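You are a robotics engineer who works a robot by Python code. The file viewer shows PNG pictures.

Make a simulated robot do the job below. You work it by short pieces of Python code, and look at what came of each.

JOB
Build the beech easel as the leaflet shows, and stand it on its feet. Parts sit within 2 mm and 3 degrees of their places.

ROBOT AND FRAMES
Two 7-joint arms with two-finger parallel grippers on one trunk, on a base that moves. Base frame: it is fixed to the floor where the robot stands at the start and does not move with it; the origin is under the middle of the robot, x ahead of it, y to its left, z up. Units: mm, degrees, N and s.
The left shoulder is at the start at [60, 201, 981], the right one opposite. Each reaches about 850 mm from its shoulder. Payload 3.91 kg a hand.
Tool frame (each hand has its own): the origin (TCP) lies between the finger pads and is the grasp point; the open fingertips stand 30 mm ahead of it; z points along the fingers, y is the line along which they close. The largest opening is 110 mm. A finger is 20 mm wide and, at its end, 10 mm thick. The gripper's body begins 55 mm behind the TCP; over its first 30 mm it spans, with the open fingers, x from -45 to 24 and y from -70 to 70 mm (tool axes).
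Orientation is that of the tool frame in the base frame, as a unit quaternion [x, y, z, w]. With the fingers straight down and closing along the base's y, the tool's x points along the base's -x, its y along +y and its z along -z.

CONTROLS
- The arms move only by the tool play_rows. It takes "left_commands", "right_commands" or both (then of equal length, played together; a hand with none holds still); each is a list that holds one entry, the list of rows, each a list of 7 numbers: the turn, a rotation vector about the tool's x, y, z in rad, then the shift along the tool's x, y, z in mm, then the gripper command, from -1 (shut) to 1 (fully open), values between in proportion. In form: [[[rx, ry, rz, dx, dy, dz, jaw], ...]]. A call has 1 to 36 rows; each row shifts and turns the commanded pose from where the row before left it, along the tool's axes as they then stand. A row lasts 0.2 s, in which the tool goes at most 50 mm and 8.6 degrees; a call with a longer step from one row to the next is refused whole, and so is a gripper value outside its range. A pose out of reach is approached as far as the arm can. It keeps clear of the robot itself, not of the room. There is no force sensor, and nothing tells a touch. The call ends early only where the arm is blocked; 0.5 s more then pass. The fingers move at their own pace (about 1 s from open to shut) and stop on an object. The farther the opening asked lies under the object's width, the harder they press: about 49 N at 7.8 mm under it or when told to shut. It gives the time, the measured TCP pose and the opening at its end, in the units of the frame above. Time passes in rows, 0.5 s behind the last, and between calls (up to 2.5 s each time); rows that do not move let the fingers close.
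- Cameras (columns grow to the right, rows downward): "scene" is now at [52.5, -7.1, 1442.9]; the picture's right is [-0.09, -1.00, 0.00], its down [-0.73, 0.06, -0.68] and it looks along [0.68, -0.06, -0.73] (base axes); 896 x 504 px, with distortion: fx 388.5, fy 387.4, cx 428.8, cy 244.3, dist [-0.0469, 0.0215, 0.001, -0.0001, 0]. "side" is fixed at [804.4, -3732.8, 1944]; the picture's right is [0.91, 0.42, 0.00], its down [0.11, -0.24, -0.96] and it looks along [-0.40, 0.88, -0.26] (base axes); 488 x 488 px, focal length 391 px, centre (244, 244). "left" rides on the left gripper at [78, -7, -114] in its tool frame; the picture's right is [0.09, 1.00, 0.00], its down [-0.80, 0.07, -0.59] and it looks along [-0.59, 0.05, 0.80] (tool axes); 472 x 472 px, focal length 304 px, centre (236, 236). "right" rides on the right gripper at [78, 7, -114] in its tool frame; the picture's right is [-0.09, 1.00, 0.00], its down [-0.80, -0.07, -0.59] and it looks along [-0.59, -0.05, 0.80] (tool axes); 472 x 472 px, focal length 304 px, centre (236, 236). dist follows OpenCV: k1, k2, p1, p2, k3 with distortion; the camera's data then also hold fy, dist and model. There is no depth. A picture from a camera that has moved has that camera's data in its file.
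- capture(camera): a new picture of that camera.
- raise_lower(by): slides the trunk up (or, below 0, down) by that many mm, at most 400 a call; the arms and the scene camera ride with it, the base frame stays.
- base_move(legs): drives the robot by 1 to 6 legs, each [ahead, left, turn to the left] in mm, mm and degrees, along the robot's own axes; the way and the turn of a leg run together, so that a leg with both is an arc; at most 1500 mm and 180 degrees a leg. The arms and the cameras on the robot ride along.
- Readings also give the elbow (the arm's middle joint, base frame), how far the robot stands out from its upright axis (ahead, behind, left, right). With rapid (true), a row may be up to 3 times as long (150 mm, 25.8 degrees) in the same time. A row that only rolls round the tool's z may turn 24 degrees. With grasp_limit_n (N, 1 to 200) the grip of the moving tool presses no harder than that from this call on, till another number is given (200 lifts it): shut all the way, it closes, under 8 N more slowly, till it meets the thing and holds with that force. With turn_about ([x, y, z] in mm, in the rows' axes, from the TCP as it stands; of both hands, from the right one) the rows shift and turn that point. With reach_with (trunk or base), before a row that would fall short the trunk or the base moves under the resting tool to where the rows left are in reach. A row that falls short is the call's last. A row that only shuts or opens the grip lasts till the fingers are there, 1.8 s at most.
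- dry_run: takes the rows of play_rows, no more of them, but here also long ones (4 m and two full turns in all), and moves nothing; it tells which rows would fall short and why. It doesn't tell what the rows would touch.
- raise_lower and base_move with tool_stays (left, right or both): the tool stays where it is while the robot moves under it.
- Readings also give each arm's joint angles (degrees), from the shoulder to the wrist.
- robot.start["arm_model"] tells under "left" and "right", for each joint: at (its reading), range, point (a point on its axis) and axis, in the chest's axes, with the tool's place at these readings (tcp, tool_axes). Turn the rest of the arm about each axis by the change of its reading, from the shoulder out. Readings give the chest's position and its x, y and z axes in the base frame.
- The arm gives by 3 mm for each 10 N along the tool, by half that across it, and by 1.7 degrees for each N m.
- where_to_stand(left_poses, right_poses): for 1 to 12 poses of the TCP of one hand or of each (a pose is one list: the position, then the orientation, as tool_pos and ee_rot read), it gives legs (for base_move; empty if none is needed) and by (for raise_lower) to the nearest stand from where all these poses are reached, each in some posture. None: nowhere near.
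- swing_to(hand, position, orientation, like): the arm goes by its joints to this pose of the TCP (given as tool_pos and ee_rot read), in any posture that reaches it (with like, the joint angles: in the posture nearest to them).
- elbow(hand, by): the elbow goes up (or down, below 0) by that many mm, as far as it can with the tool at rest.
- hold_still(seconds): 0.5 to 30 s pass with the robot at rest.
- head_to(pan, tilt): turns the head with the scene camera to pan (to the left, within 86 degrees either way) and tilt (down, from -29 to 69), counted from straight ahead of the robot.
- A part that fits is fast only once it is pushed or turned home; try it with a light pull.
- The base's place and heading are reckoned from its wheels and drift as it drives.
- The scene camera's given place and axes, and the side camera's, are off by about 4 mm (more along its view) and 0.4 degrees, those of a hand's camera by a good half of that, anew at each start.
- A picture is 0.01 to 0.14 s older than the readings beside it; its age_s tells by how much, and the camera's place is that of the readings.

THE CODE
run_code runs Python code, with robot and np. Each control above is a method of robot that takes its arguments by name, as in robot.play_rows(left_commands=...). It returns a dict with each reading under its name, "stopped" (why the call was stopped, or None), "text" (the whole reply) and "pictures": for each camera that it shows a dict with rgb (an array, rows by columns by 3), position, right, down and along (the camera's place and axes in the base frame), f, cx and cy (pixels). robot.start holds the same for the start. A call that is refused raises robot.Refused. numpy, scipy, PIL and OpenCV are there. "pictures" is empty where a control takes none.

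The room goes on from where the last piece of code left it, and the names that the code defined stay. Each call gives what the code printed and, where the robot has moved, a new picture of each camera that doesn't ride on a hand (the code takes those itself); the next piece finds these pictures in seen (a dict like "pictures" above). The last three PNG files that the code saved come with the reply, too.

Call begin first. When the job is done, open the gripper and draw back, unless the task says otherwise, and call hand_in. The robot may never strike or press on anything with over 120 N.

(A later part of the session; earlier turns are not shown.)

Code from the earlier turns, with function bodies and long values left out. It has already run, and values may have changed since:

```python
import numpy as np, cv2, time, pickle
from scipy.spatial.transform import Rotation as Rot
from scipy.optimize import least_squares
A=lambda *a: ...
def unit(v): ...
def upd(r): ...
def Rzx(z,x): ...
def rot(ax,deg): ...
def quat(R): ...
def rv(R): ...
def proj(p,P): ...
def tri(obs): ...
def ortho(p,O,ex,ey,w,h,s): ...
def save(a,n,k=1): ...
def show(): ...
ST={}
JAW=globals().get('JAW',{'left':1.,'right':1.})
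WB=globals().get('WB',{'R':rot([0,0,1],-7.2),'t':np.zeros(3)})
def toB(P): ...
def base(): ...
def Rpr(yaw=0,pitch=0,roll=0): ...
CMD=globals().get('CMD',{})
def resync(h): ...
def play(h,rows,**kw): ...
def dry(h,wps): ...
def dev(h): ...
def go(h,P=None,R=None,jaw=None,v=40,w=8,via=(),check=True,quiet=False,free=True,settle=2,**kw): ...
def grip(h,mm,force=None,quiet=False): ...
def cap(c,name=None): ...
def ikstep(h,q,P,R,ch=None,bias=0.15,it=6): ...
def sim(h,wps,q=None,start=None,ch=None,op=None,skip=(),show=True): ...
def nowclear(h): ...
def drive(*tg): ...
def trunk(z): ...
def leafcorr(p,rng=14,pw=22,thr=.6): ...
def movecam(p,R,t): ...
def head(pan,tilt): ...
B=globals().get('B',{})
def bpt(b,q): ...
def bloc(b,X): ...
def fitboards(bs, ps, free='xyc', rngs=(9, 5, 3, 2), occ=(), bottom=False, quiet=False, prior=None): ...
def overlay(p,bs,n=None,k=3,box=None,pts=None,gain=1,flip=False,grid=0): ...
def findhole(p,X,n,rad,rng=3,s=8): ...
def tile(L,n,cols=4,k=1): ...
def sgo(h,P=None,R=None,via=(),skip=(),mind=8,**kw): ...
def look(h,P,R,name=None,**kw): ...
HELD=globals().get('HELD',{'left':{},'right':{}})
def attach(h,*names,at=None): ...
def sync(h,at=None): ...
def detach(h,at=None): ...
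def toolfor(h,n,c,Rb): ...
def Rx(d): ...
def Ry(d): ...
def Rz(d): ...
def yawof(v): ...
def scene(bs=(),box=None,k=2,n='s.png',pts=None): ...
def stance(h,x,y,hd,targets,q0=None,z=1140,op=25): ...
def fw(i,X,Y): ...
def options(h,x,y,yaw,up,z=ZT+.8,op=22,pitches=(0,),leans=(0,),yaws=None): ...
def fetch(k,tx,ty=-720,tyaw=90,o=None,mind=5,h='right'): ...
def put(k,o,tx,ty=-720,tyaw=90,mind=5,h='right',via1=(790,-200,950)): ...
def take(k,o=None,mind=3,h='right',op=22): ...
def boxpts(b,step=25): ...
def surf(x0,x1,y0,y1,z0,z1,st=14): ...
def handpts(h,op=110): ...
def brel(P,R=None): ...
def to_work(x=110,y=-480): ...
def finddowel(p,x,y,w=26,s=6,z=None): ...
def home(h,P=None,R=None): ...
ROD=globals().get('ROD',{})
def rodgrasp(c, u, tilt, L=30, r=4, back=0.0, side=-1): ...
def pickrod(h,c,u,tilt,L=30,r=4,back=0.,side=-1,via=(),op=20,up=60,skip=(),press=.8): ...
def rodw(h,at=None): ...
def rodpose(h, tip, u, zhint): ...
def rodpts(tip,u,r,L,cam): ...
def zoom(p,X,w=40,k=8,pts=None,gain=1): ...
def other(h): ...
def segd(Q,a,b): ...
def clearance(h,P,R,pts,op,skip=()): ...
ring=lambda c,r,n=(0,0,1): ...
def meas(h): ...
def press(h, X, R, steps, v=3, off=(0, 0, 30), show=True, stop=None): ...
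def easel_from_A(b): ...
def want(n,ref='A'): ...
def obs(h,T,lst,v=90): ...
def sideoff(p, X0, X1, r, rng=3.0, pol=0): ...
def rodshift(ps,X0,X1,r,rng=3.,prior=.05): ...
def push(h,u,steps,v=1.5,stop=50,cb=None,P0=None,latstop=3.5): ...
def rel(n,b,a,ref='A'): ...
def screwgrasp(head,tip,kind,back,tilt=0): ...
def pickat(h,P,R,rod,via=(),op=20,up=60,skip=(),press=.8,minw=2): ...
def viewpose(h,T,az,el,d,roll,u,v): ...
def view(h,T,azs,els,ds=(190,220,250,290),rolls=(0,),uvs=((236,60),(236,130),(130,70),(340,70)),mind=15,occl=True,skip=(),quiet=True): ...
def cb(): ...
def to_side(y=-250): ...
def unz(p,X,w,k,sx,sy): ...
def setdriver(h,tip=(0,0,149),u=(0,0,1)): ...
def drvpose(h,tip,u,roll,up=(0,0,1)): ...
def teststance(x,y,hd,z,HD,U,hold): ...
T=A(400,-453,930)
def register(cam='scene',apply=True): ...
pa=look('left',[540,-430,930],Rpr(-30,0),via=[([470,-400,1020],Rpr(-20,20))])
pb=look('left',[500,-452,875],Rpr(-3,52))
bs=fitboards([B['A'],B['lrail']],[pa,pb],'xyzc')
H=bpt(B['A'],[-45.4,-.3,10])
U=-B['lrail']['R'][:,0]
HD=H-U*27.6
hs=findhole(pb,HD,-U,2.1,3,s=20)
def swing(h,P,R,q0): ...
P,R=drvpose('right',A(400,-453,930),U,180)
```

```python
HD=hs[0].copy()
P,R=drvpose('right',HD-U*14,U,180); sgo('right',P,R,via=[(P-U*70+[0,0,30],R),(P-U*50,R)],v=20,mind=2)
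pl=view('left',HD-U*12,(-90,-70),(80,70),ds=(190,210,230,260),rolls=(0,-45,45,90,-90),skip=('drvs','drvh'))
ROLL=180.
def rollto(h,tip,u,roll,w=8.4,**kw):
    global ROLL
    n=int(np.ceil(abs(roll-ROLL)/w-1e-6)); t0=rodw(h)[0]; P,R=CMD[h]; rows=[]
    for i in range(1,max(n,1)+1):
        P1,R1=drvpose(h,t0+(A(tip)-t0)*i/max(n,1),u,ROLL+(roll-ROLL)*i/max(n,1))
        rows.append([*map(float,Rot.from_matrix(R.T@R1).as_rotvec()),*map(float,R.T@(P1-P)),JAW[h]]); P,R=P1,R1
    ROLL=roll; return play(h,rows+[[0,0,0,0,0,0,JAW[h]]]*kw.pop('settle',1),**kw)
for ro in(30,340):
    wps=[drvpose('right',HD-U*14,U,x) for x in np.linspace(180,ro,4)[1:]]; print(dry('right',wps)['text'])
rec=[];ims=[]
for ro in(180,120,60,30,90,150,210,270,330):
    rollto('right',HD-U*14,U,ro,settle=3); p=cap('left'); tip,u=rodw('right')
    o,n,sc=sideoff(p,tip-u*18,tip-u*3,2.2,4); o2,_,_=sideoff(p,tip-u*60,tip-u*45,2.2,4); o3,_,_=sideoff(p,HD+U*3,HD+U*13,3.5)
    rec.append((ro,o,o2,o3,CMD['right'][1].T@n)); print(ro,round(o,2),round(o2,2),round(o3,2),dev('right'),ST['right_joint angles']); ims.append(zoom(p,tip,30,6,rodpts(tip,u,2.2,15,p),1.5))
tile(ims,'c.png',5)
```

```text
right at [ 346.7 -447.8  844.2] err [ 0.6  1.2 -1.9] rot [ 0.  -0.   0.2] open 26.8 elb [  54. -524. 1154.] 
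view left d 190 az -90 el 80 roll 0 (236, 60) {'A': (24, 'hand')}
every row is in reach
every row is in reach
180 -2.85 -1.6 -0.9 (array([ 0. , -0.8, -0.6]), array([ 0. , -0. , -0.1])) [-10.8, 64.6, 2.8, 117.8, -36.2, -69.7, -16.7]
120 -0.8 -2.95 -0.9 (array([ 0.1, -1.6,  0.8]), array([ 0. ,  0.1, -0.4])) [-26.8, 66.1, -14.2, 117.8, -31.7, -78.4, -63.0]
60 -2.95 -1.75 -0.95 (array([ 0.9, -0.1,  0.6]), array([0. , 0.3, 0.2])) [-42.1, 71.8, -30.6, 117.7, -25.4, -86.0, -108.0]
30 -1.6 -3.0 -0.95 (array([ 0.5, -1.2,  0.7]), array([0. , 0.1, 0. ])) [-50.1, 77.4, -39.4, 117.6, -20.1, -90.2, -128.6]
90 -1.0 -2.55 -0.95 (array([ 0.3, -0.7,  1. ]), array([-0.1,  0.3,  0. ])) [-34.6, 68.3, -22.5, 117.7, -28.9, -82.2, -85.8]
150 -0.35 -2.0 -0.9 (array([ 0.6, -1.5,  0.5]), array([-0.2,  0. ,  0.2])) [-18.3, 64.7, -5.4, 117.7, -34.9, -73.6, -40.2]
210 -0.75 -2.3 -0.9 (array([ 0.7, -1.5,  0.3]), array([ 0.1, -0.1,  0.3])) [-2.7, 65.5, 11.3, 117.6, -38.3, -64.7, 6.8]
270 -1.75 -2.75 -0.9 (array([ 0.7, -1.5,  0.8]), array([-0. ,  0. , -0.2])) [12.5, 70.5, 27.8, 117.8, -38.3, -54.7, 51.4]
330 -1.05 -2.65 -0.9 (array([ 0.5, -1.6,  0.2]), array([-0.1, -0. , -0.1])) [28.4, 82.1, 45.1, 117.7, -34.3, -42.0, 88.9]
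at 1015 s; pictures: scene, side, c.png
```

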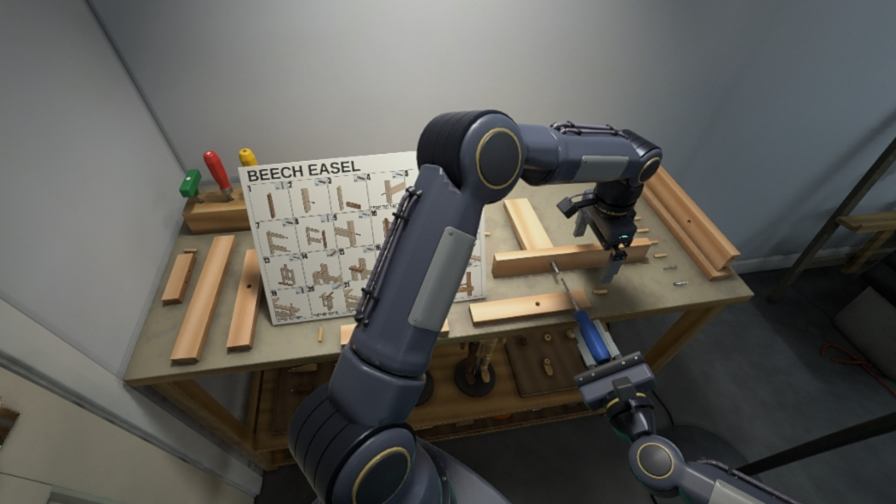

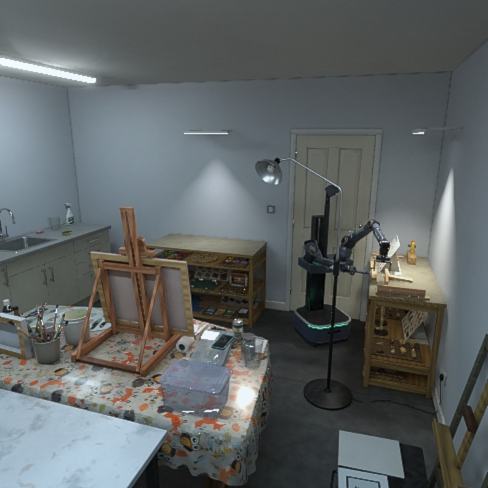

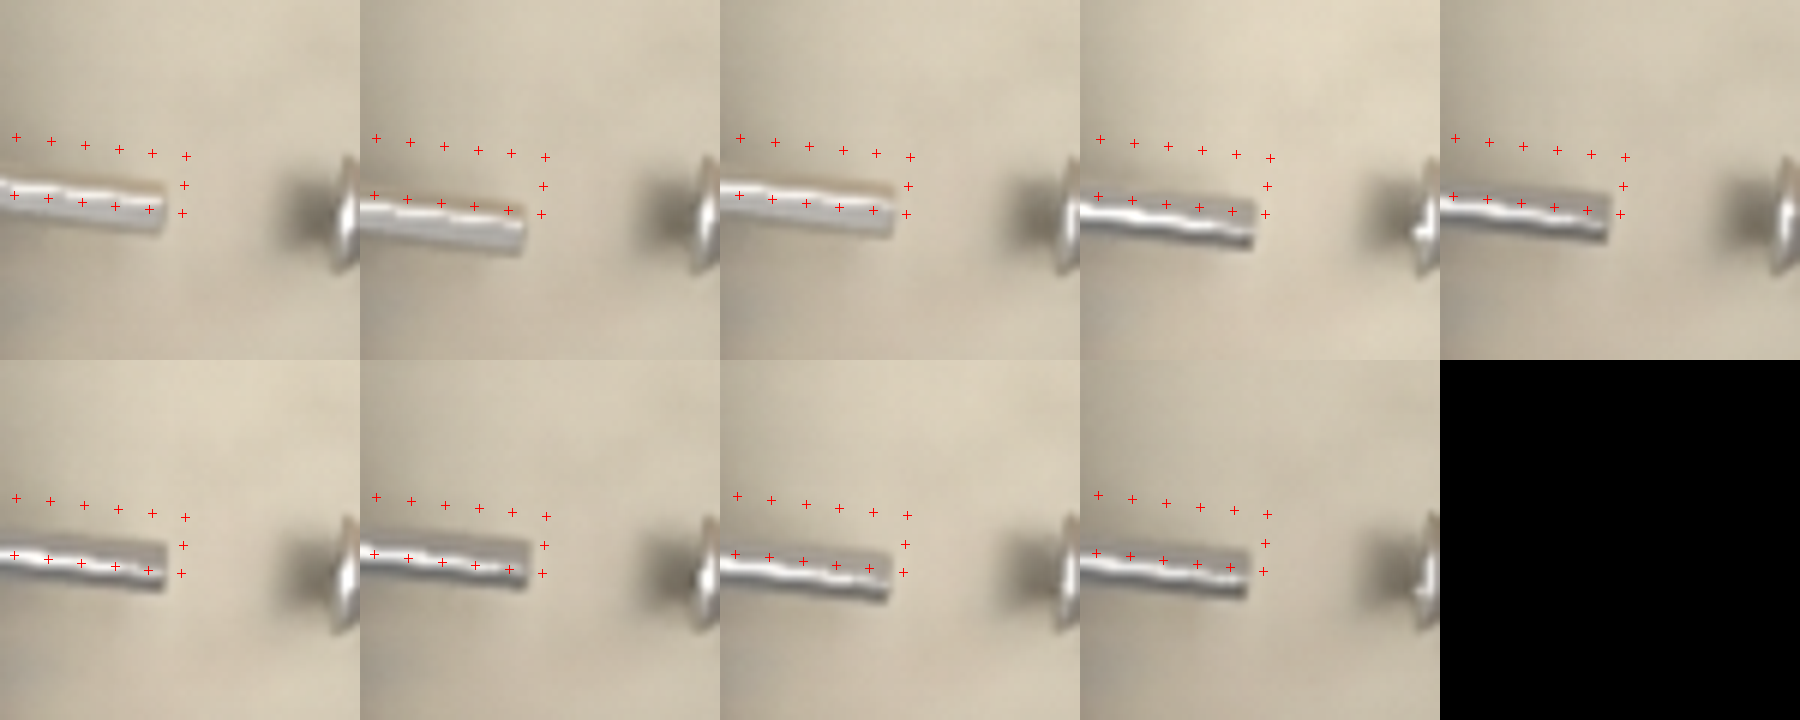

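```python
import dis
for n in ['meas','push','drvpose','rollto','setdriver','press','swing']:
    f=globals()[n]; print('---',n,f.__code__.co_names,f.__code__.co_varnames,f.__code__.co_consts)
show(); print(CMD['right'],ROLL,HD,U,H); print(HELD['right'], ROD['right'])
ps=cap('scene'); pl=cap('left'); pr=cap('right')
save(ps['rgb'],'s.png',2); tile([pl['rgb'],pr['rgb']],'h.png',2,2)
```

```text
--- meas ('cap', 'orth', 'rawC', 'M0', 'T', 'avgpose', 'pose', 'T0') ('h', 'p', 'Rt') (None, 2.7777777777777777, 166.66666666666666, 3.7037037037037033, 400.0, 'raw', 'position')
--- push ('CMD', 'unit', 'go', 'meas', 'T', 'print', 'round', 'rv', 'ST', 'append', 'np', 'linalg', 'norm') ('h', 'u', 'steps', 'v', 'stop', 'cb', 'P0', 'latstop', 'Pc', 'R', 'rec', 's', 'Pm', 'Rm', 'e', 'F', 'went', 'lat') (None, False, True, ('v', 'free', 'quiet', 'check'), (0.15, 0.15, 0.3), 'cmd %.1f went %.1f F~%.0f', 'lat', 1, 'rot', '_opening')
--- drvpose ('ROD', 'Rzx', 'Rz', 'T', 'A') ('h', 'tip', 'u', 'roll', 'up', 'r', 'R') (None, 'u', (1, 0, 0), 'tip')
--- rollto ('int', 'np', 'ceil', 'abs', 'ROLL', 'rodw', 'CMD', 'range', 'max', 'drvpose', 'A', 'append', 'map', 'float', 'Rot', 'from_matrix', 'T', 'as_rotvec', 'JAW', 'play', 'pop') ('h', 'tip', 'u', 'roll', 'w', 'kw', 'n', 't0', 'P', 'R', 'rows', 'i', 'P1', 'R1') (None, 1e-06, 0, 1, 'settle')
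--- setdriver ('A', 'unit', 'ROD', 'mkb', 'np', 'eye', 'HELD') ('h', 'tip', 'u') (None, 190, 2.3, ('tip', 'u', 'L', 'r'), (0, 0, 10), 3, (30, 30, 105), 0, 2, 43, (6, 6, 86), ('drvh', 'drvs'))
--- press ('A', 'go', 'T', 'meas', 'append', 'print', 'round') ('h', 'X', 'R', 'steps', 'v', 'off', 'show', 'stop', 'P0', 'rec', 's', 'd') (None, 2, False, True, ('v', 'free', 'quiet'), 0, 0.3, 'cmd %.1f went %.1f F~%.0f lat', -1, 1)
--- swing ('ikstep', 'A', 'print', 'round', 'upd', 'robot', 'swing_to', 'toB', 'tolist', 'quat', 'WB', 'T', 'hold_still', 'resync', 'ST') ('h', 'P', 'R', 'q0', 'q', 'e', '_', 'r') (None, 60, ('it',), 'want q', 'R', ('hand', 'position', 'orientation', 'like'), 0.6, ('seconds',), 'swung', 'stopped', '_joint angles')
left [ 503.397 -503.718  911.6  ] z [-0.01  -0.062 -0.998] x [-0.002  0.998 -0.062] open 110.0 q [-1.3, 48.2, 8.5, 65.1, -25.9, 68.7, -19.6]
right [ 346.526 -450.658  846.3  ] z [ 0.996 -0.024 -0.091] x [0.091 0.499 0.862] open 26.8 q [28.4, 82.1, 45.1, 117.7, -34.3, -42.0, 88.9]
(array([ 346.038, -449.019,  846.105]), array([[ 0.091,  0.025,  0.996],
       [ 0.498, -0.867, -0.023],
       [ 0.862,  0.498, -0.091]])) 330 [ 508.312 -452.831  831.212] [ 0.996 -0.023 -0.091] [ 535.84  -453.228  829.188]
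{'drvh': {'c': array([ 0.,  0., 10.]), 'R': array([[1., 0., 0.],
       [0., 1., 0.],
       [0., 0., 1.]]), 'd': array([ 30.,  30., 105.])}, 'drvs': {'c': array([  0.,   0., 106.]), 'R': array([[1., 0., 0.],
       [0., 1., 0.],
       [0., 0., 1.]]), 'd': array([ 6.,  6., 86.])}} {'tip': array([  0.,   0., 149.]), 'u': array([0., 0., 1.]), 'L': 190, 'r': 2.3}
at 1015 s; pictures: s.png, h.png
```

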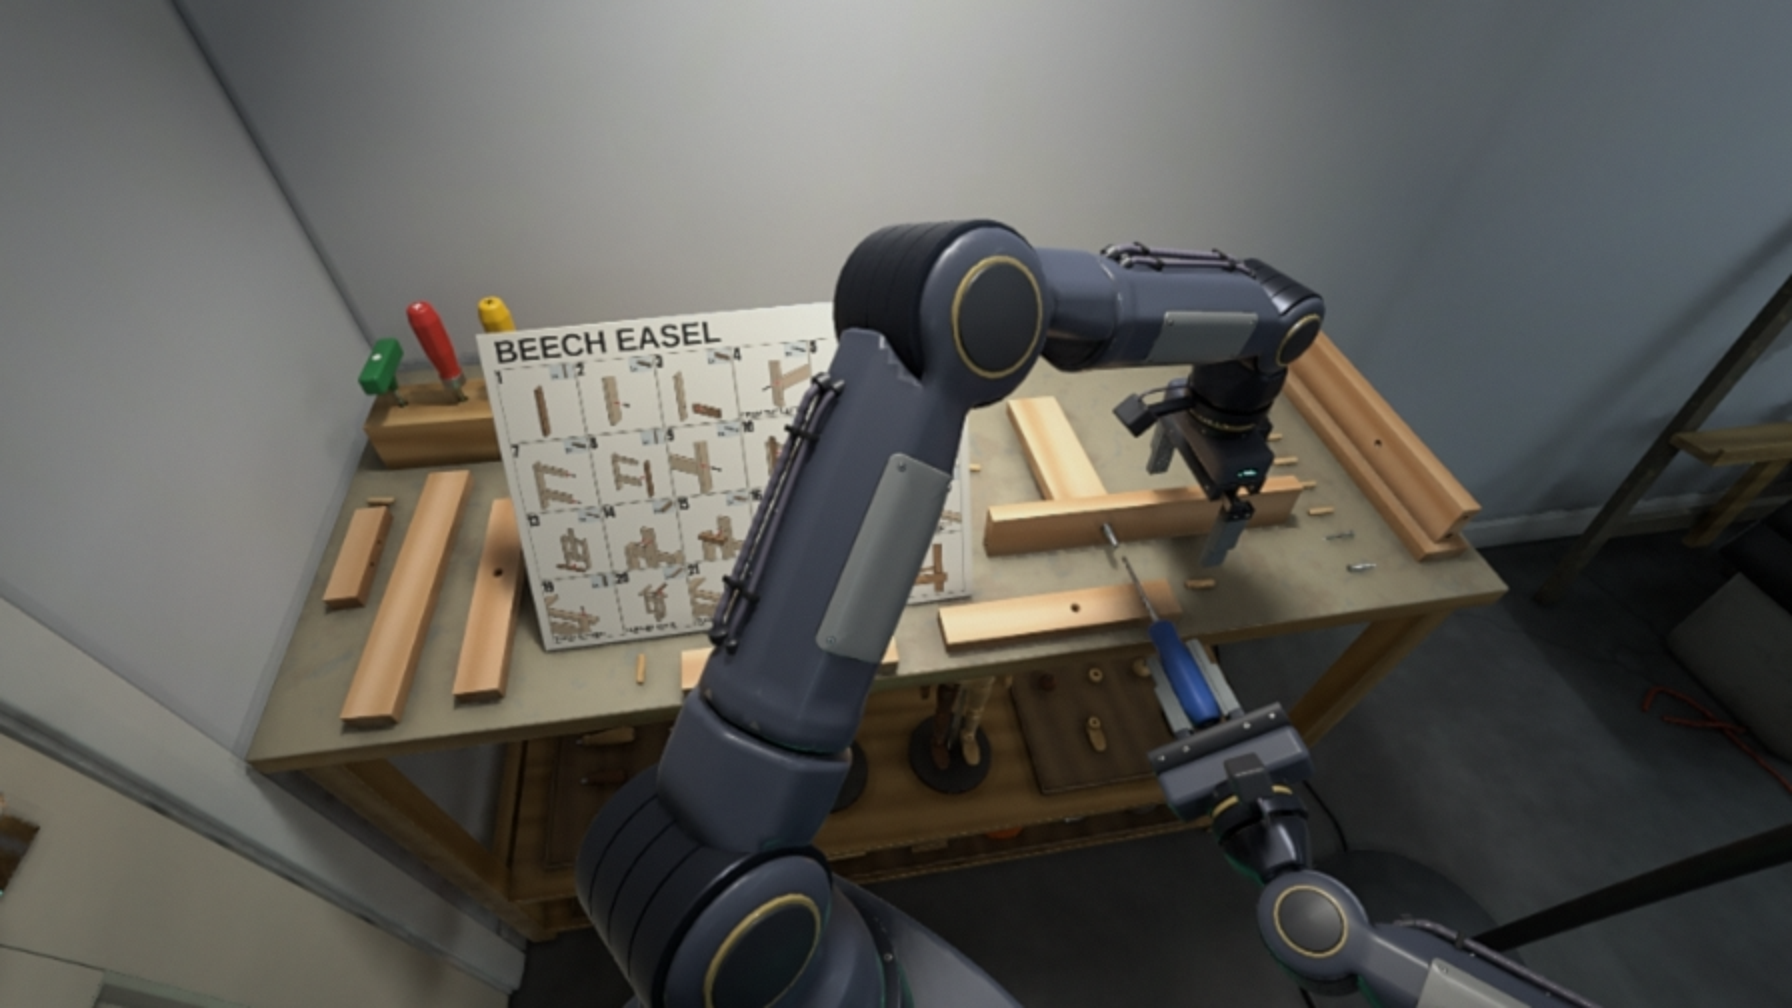

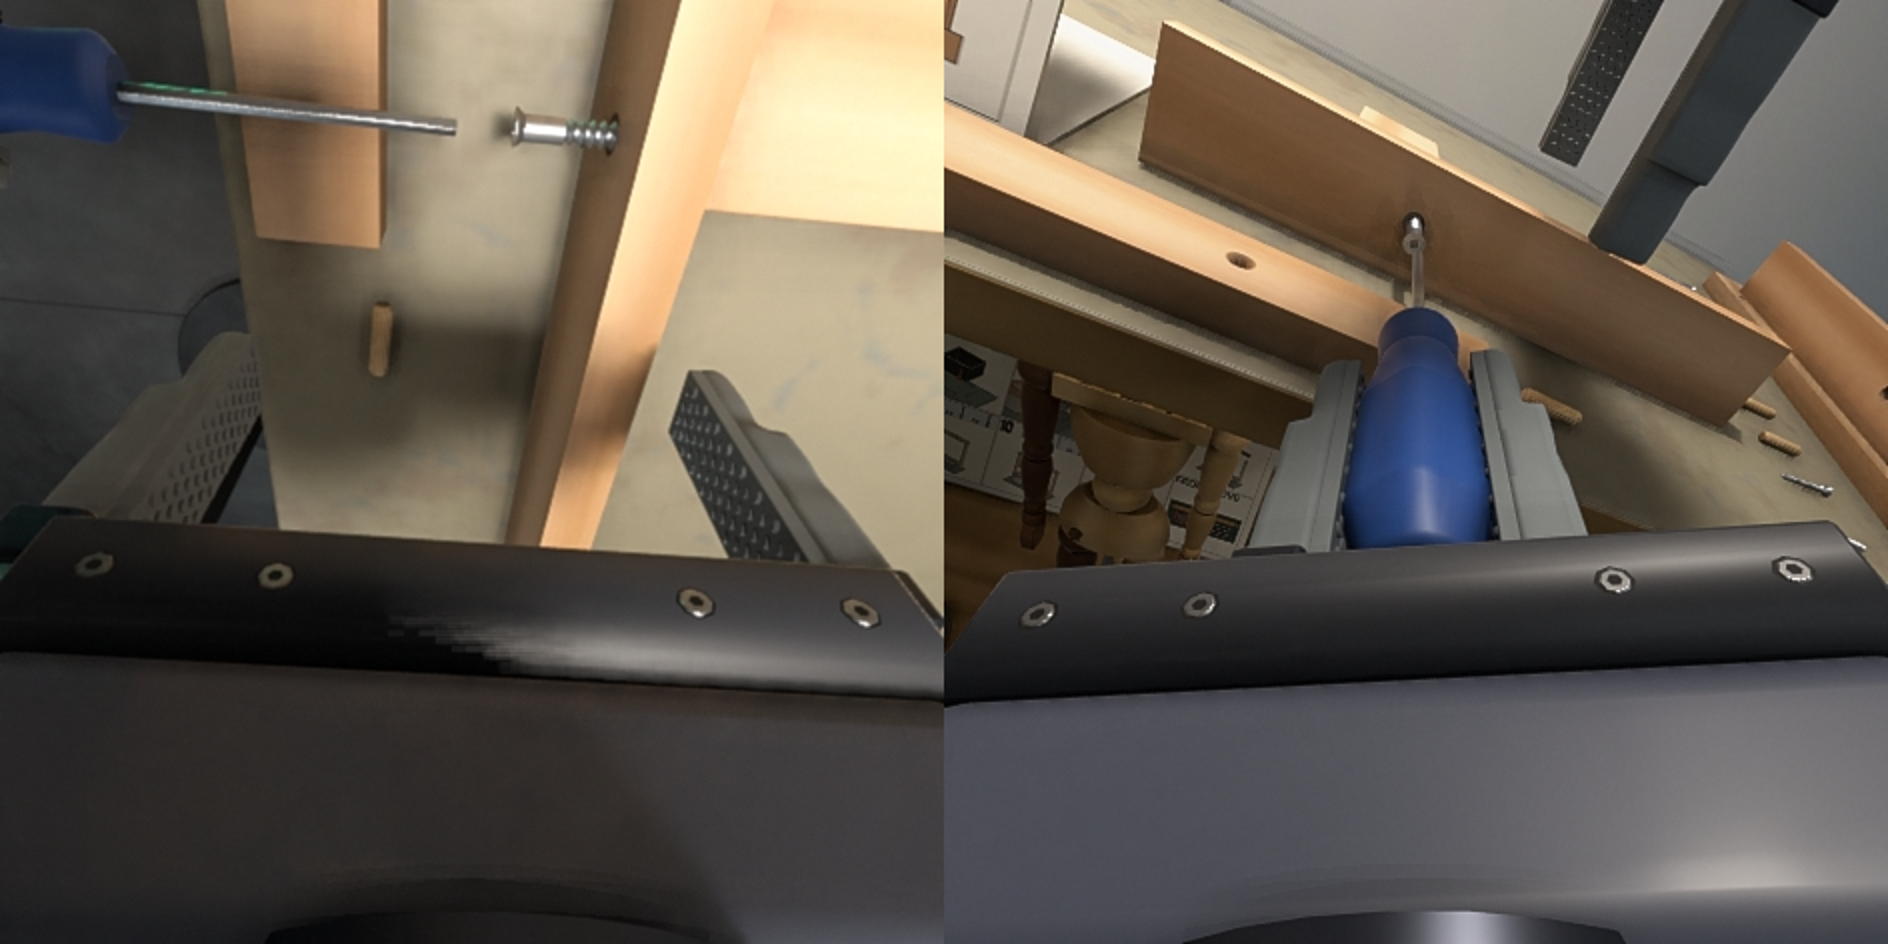

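```python
print(B['A'],B['lrail'])
p0=cap('left')
Rl=Rpr(0,0)
p1=look('left',[585,-438,935],Rl,via=[([520,-490,935],None)][:0]+[([540,-470,950],Rpr(-45,0))])
p2=look('left',[575,-438,905],Rl,jaw=90)
print(nowclear('left'),ST['left_joint angles'])
nb=fitboards([B['A'],B['lrail']],[p1,p2],'xyc',rngs=(6,4,2))
tile([overlay(p1,nb,k=2),overlay(p2,nb,k=2)],'a.png',2)
```

```text
{'c': array([ 544.863, -498.831,  828.782]), 'R': array([[-0.021,  0.068, -0.997],
       [-1.   , -0.002,  0.021],
       [-0.001,  0.998,  0.068]]), 'd': array([339.4,  56. ,  20. ])} {'c': array([ 653.089, -439.615,  820.695]), 'R': array([[-0.996, -0.024,  0.091],
       [ 0.023, -1.   , -0.009],
       [ 0.091, -0.007,  0.996]]), 'd': array([198.7,  59.5,  19. ])}
{'leaflet': (68, 'hand'), 'table': (74, 'hand'), 'A': (18, 'hand'), 'lrail': (38, 'hand')} [-1.7, 45.6, -9.4, 65.0, -14.5, 68.4, 54.5]
fit xyc [ 0.65 -0.73  0.11] n 229 inl 0.85 c [ 545.5 -499.6  828.8] d [339.4  56.   20. ] ax [-0.019 -1.    -0.001]
at 1019 s; pictures: scene, side, a.png
```

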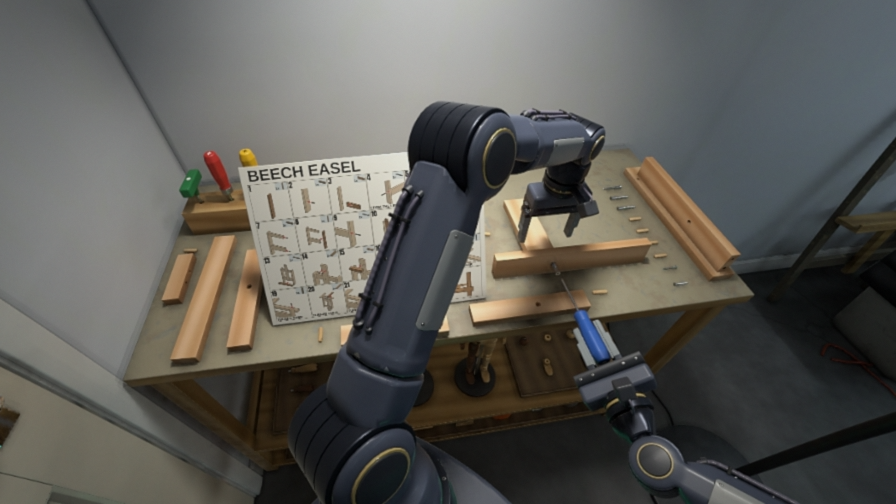

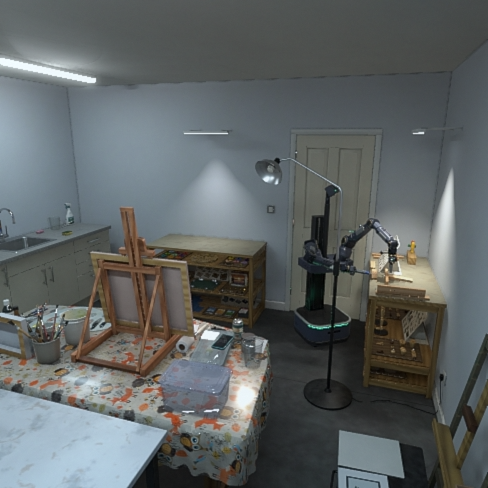

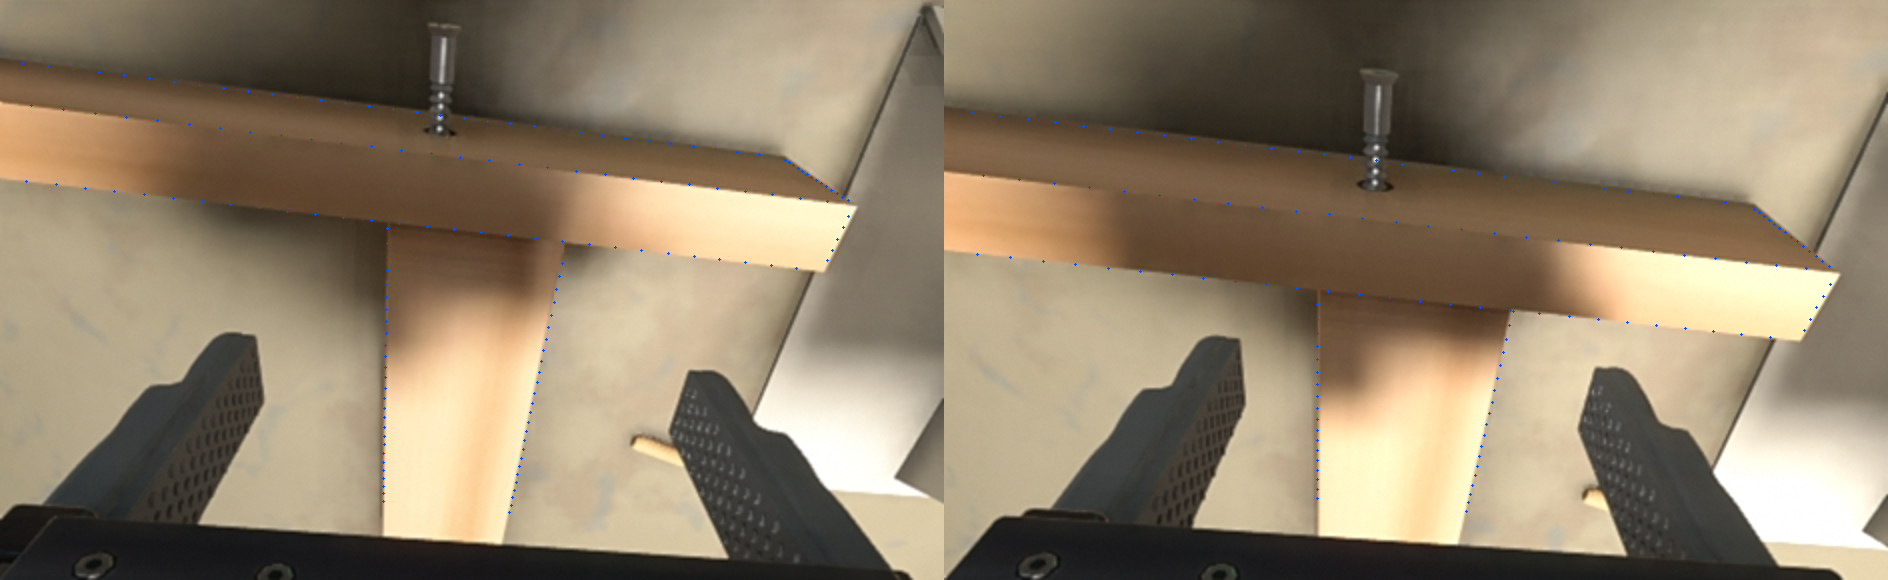

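```python
B['A'],B['lrail']=nb
b=B['lrail']; c=bpt(b,[76,0,0]); yaw=yawof(-b['R'][:,0]); print(c,yaw)
Rl=Rpr(yaw,0)
go('left',[c[0],c[1],880],Rl,jaw=80)
go('left',[c[0],c[1],842],Rl,v=15)
grip('left',0)
pl=cap('left'); pr=cap('right')
tile([overlay(pl,nb,k=2,pts=np.array([HD,H])),zoom(pr,HD,40,8,gain=1.6)],'a.png',2)
```

```text
[ 577.958 -438.504  827.639] -1.233429351782981
left at [ 579.  -437.7  880.1] err [1.1 0.8 0.1] rot [-0.  -0.1  0.1] open 79.9 elb [ 408. -209. 1216.] 
left at [ 577.9 -437.9  841.3] err [-0.1  0.6 -0.7] rot [-0.  -0.1  0.1] open 79.9 elb [ 415. -217. 1199.] 
left opening 59.5 dev [-0.3  0.6 -0.3] [0.1 0.  0.1]
at 1022 s; pictures: scene, side, a.png
```

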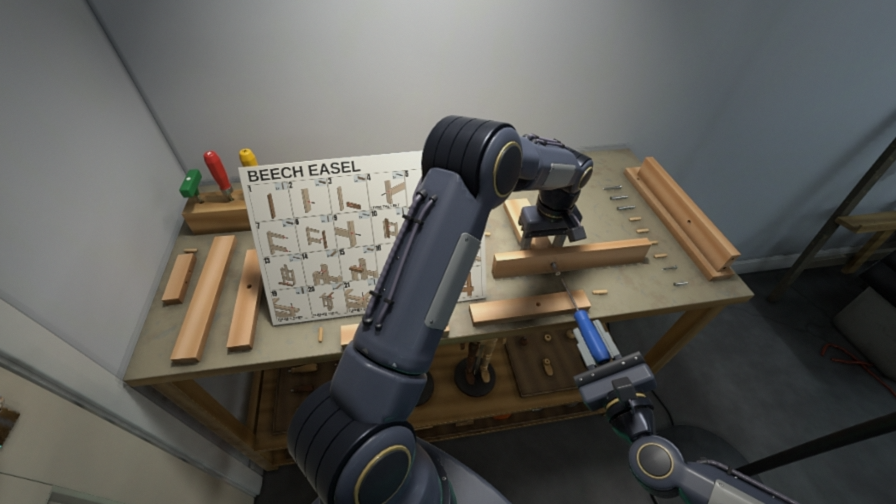

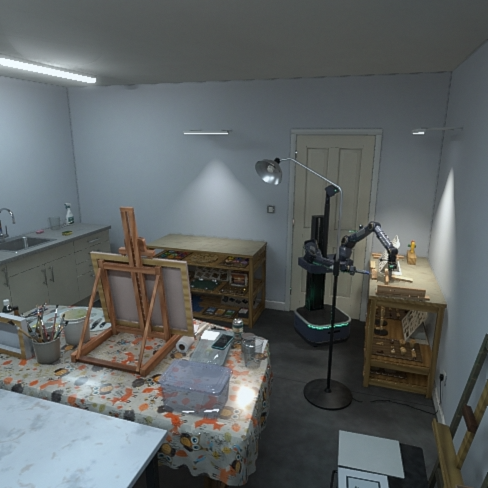

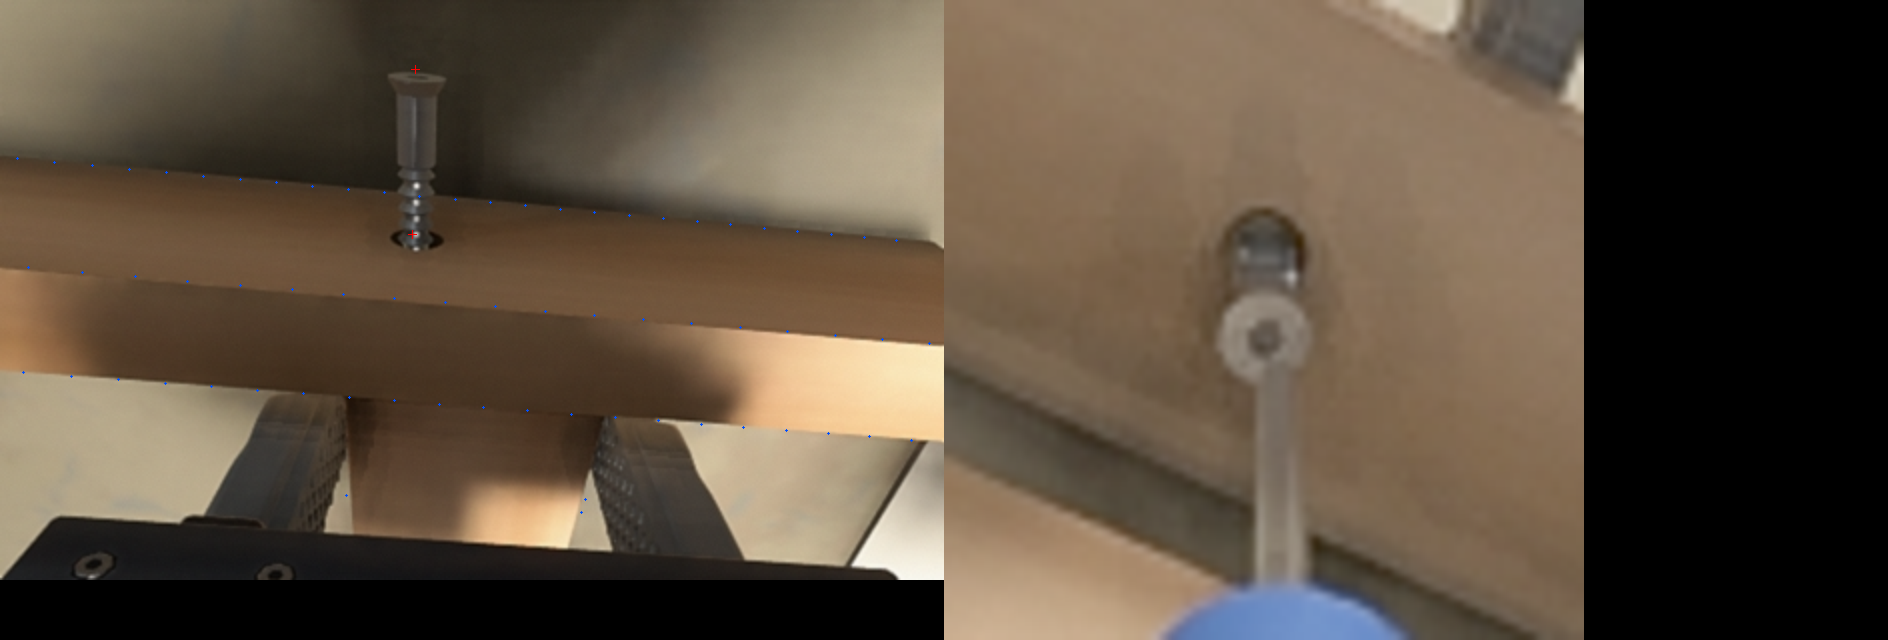

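```python
src='''
def drvpose(h,tip,u,roll,up=None):
    r=ROD[h]; up=(UPV if up is None else up); R=Rzx(u,up)@Rz(roll)@Rzx(r['u'],[1,0,0]).T
    return A(tip)-R@r['tip'],R
def rollto(h,tip,u,roll,w=8.4,settle=2,v=20,**kw):
    global ROLL
    t0,_=rodw(h); n=max(1,int(np.ceil(abs(roll-ROLL)/w-1e-6)),int(np.ceil(np.linalg.norm(A(tip)-t0)/v))); P,R=CMD[h]; rows=[]
    for i in range(1,n+1):
        P1,R1=drvpose(h,t0+(A(tip)-t0)*i/n,u,ROLL+(roll-ROLL)*i/n)
        rows.append([*map(float,Rot.from_matrix(R.T@R1).as_rotvec()),*map(float,R.T@(P1-P)),JAW[h]]); P,R=P1,R1
    r=play(h,rows+[[0,0,0,0,0,0,JAW[h]]]*settle,**kw); ROLL=roll
    return r
'''
UPV=A(0,0,1); open('lib14.py','w').write(src); exec(src)
setdriver('right',tip=(0,0,147.5))
P,R=drvpose('right',rodw('right')[0],U,330); print(P-CMD['right'][0],rv(R@CMD['right'][1].T))
T0_=rodw('right')[0]-U*4
L=[];PS=[]
for ro in (330,240,150,60):
    rollto('right',T0_,U,ro); p=cap('right'); PS.append(p)
    X,r,sc,a=findhole(p,HD,-U,2.2,rng=4); L.append(zoom(p,HD,25,8,gain=1.6,pts=np.array([X,rodw('right',p['right_pose'])[0]]))); print(ro,X-HD,r,sc,dev('right'),ST['right_joint angles'],nowclear('right'))
    p['X']=X
Xs=tri([(p,*proj(p,p['X'])[0]) for p in PS]); print(Xs)
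tile(L,'a.png',4)
```

```text
[-0.  0.  0.] [ 0. -0.  0.]
330 [-0.182  0.504 -2.116] 1.8 0.2663275259171591 (array([-0. , -1.2,  0.2]), array([ 0. ,  0. , -0.2])) [28.6, 81.5, 44.2, 118.3, -35.2, -42.6, 90.0] {'table': (25, 'held'), 'A': (48, 'held'), 'lrail': (65, 'held'), 'f1': (13, 'held'), 'ohand': (79, 'held')}
240 [-0.162  0.379 -1.867] 1.8 0.28281228902335154 (array([-0. , -1.3,  0.3]), array([-0.1,  0.1,  0. ])) [4.9, 67.0, 18.8, 118.4, -38.9, -60.3, 29.7] {'table': (25, 'held'), 'A': (48, 'held'), 'lrail': (66, 'held'), 'f1': (13, 'held'), 'ohand': (79, 'held')}
150 [0.31  2.994 2.614] 1.6 0.179616250911945 (array([-0. , -1.4,  0. ]), array([ 0. , -0.1,  0.2])) [-17.8, 64.6, -5.3, 118.3, -35.1, -74.4, -40.5] {'table': (25, 'held'), 'A': (48, 'held'), 'lrail': (66, 'held'), 'f1': (13, 'held'), 'ohand': (79, 'held')}
60 [-0.165  1.254 -2.116] 1.6 0.2767511507588048 (array([ 0.8, -1.3,  0.9]), array([ 0.1,  0.1, -0.2])) [-42.1, 71.8, -30.8, 118.4, -25.2, -87.0, -108.2] {'table': (25, 'held'), 'A': (47, 'held'), 'lrail': (65, 'held'), 'f1': (14, 'held'), 'ohand': (78, 'held')}
(array([ 502.628, -451.474,  830.84 ]), [0.28, 1.97, 2.68, 1.73])
at 1031 s; pictures: scene, side, a.png
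```

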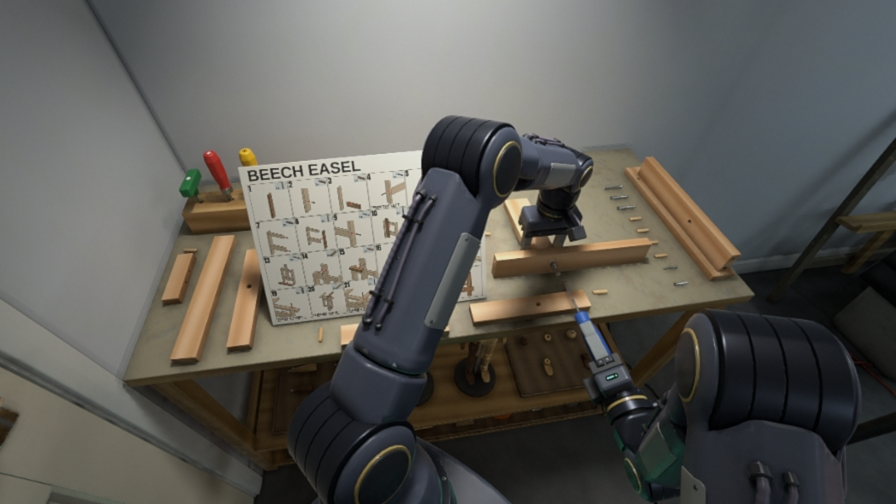

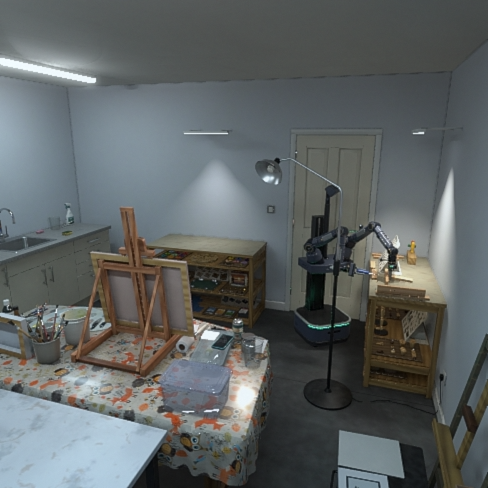

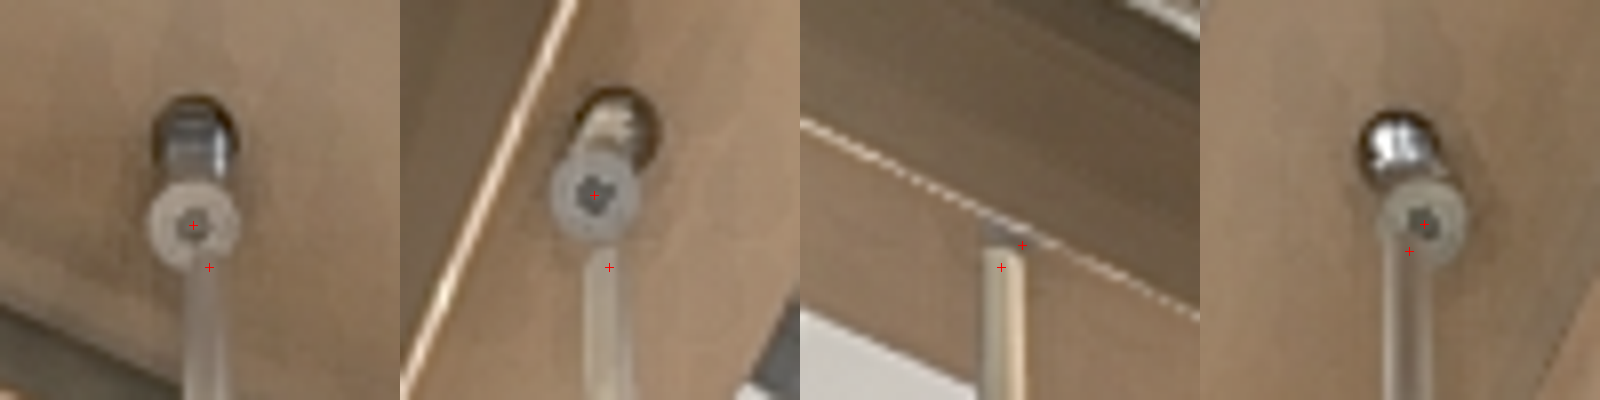

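```python
CMD['right']=(CMD['right'][0]+A(0.1,-1.3,0.3),CMD['right'][1])
HD2=HD+A(-0.17,0.7,-2.0)+U*0.7
rollto('right',HD2-U*10,U,40); rollto('right',HD2-U*2.5,U,40,v=4)
pl=cap('left'); pr=cap('right'); print(dev('right'))
tile([zoom(pl,HD,40,8,gain=1.6),zoom(pr,HD,25,12,gain=1.6)],'a.png',2)
```

```text
(array([ 0.6, -1. , -0.1]), array([ 0.1,  0. , -0.2]))
at 1033 s; pictures: scene, side, a.png
```

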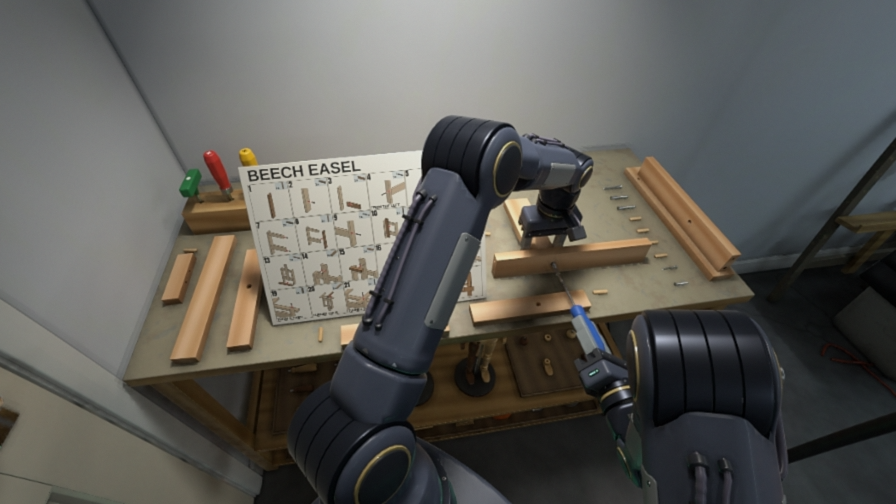

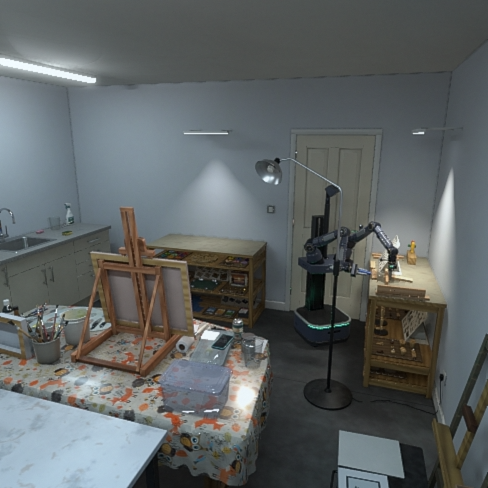

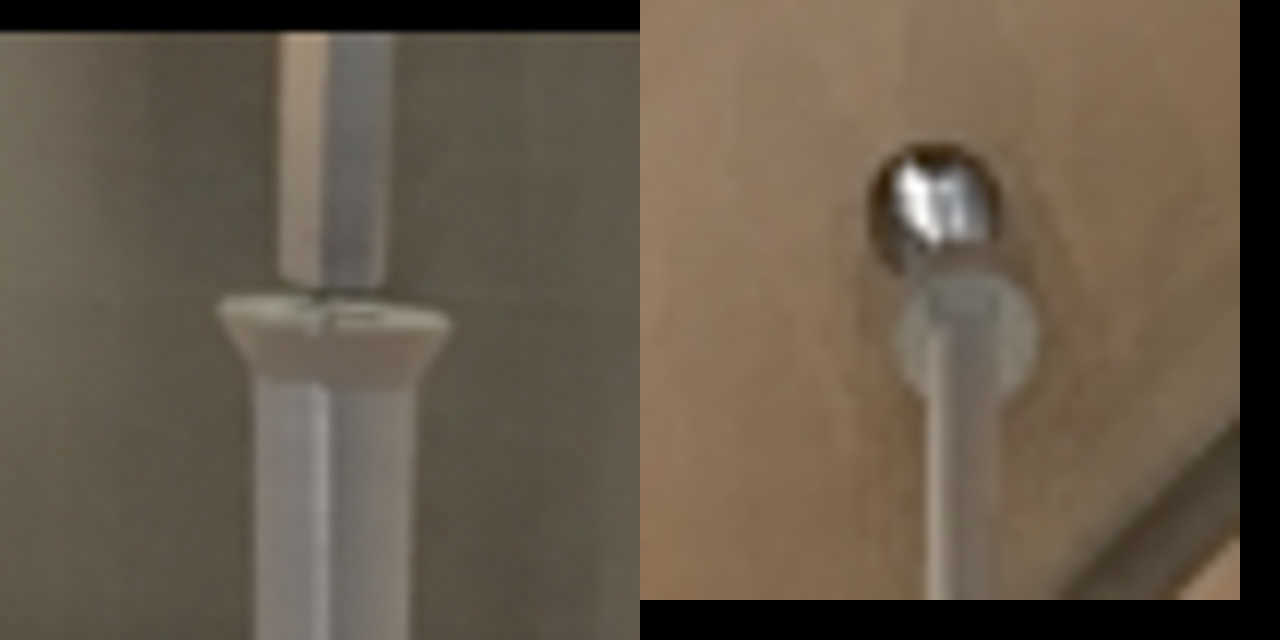

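```python
F0=HD2-U*1.3
def tipstate(F0,U,h='right'):
    Pm,Rm=meas(h); t,u=rodw(h,(Pm,Rm)); e=t-F0; s=e@U; sc=(rodw(h)[0]-F0)@U
    return 'roll %d cmd %.1f went %.1f lat %s twist %.2f op %.1f'%(ROLL,sc,s,(e-s*U).round(1),rv(Rm@CMD[h][1].T)@U,ST[h+'_opening'])
L=[]
for s,ro in((1.5,40),(2.5,55),(2.5,70),(2.5,85),(2.5,100),(4,115)):
    rollto('right',F0+U*s,U,ro,w=5,v=1.5); print(tipstate(F0,U)); L.append(zoom(cap('left'),HD+U*8,55,4,gain=1.6))
tile(L,'a.png',3)
```

```text
roll 40 cmd 1.5 went 1.3 lat [-0.  -0.2 -0.3] twist 0.20 op 26.8
roll 55 cmd 2.5 went 3.1 lat [0.1 1.2 0.8] twist -0.03 op 26.8
roll 70 cmd 2.5 went 2.0 lat [0.1 1.5 0.9] twist -0.10 op 26.8
roll 85 cmd 2.5 went 2.4 lat [0.1 1.  0.7] twist -0.01 op 26.8
roll 100 cmd 2.5 went 3.0 lat [0.1 1.8 0.4] twist 0.04 op 26.8
roll 115 cmd 4.0 went 3.4 lat [0.  1.3 0.2] twist 0.06 op 26.8
at 1040 s; pictures: scene, side, a.png
```

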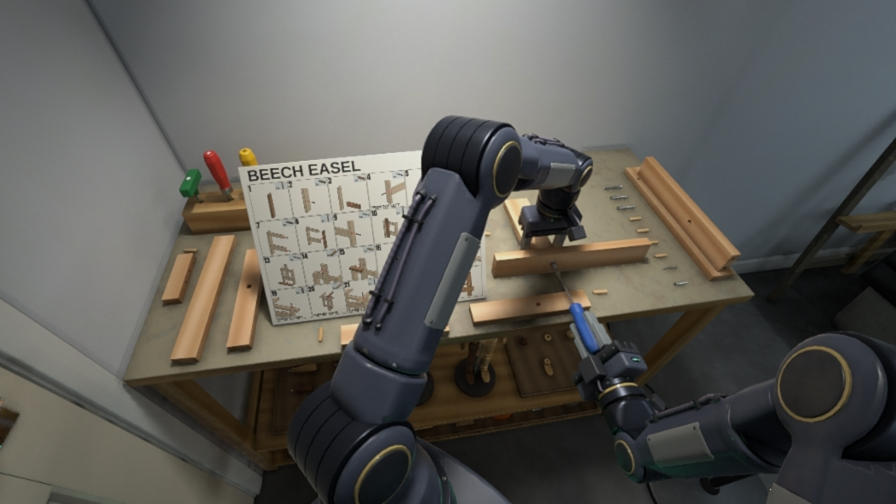

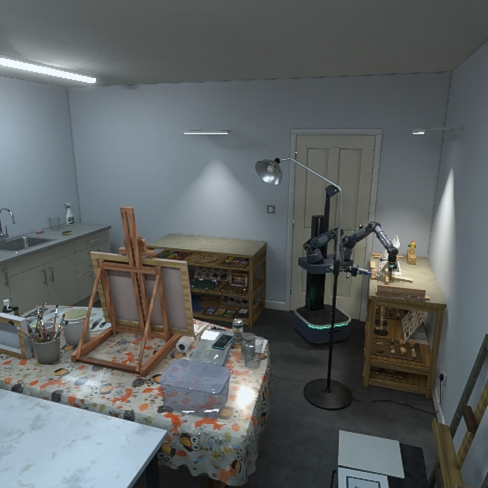

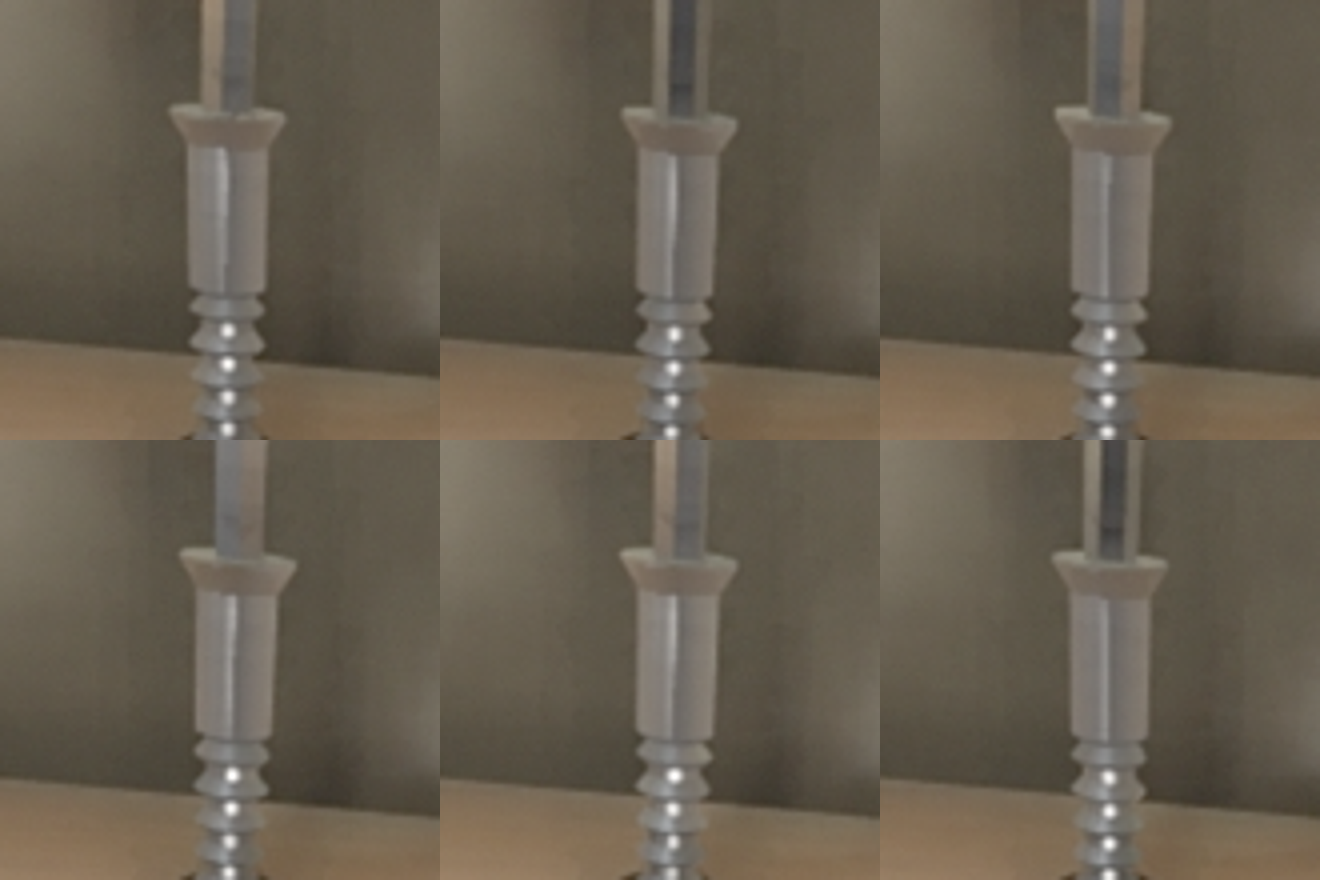

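```python
def screwview(p,Hh,U,Lm=36,s=10,w=9,gain=1.5):
    n=unit(np.cross(U,Hh-p['position'])); a=ortho(p,Hh-U*Lm-n*w,U,n,Lm+4,2*w,s); a=np.ascontiguousarray(np.clip(a*gain,0,255).astype(np.uint8))
    for k in range(0,Lm+1):
        x=int((Lm-k)*s); cv2.line(a,(x,0),(x,14 if k%5==0 else 6),(255,255,0),1)
        if k%5==0: cv2.putText(a,str(k),(x-8,28),0,.45,(255,255,0),1)
    return a
Hl=H+A(0.7,0,-0.3)
L=[screwview(pl,Hl,U)]
for s,ro in((6,160),(6.5,220),(7,280),(7.5,340)):
    rollto('right',F0+U*s,U,ro,w=8,v=1.5); print(tipstate(F0,U),dev('left')); L.append(screwview(cap('left'),Hl,U))
tile(L,'a.png',2,2)
```

```text
roll 160 cmd 6.0 went 5.0 lat [ 0.  2. -0.] twist -0.22 op 26.8 (array([0.2, 0.9, 0.5]), array([ 0.3, -0. ,  0.1]))
roll 220 cmd 6.5 went 6.6 lat [0.1 0.9 1.4] twist -0.22 op 26.8 (array([0.6, 0.8, 0.5]), array([ 0.3, -0. ,  0.1]))
roll 280 cmd 7.0 went 5.9 lat [0.2 1.2 1.8] twist -0.32 op 26.8 (array([0.6, 0.8, 0.5]), array([ 0.3, -0. ,  0.1]))
roll 340 cmd 7.5 went 6.2 lat [ 0.2 -0.1  1.7] twist -0.14 op 26.8 (array([0.6, 0.6, 0.5]), array([ 0.3, -0. ,  0.1]))
at 1048 s; pictures: scene, side, a.png
```

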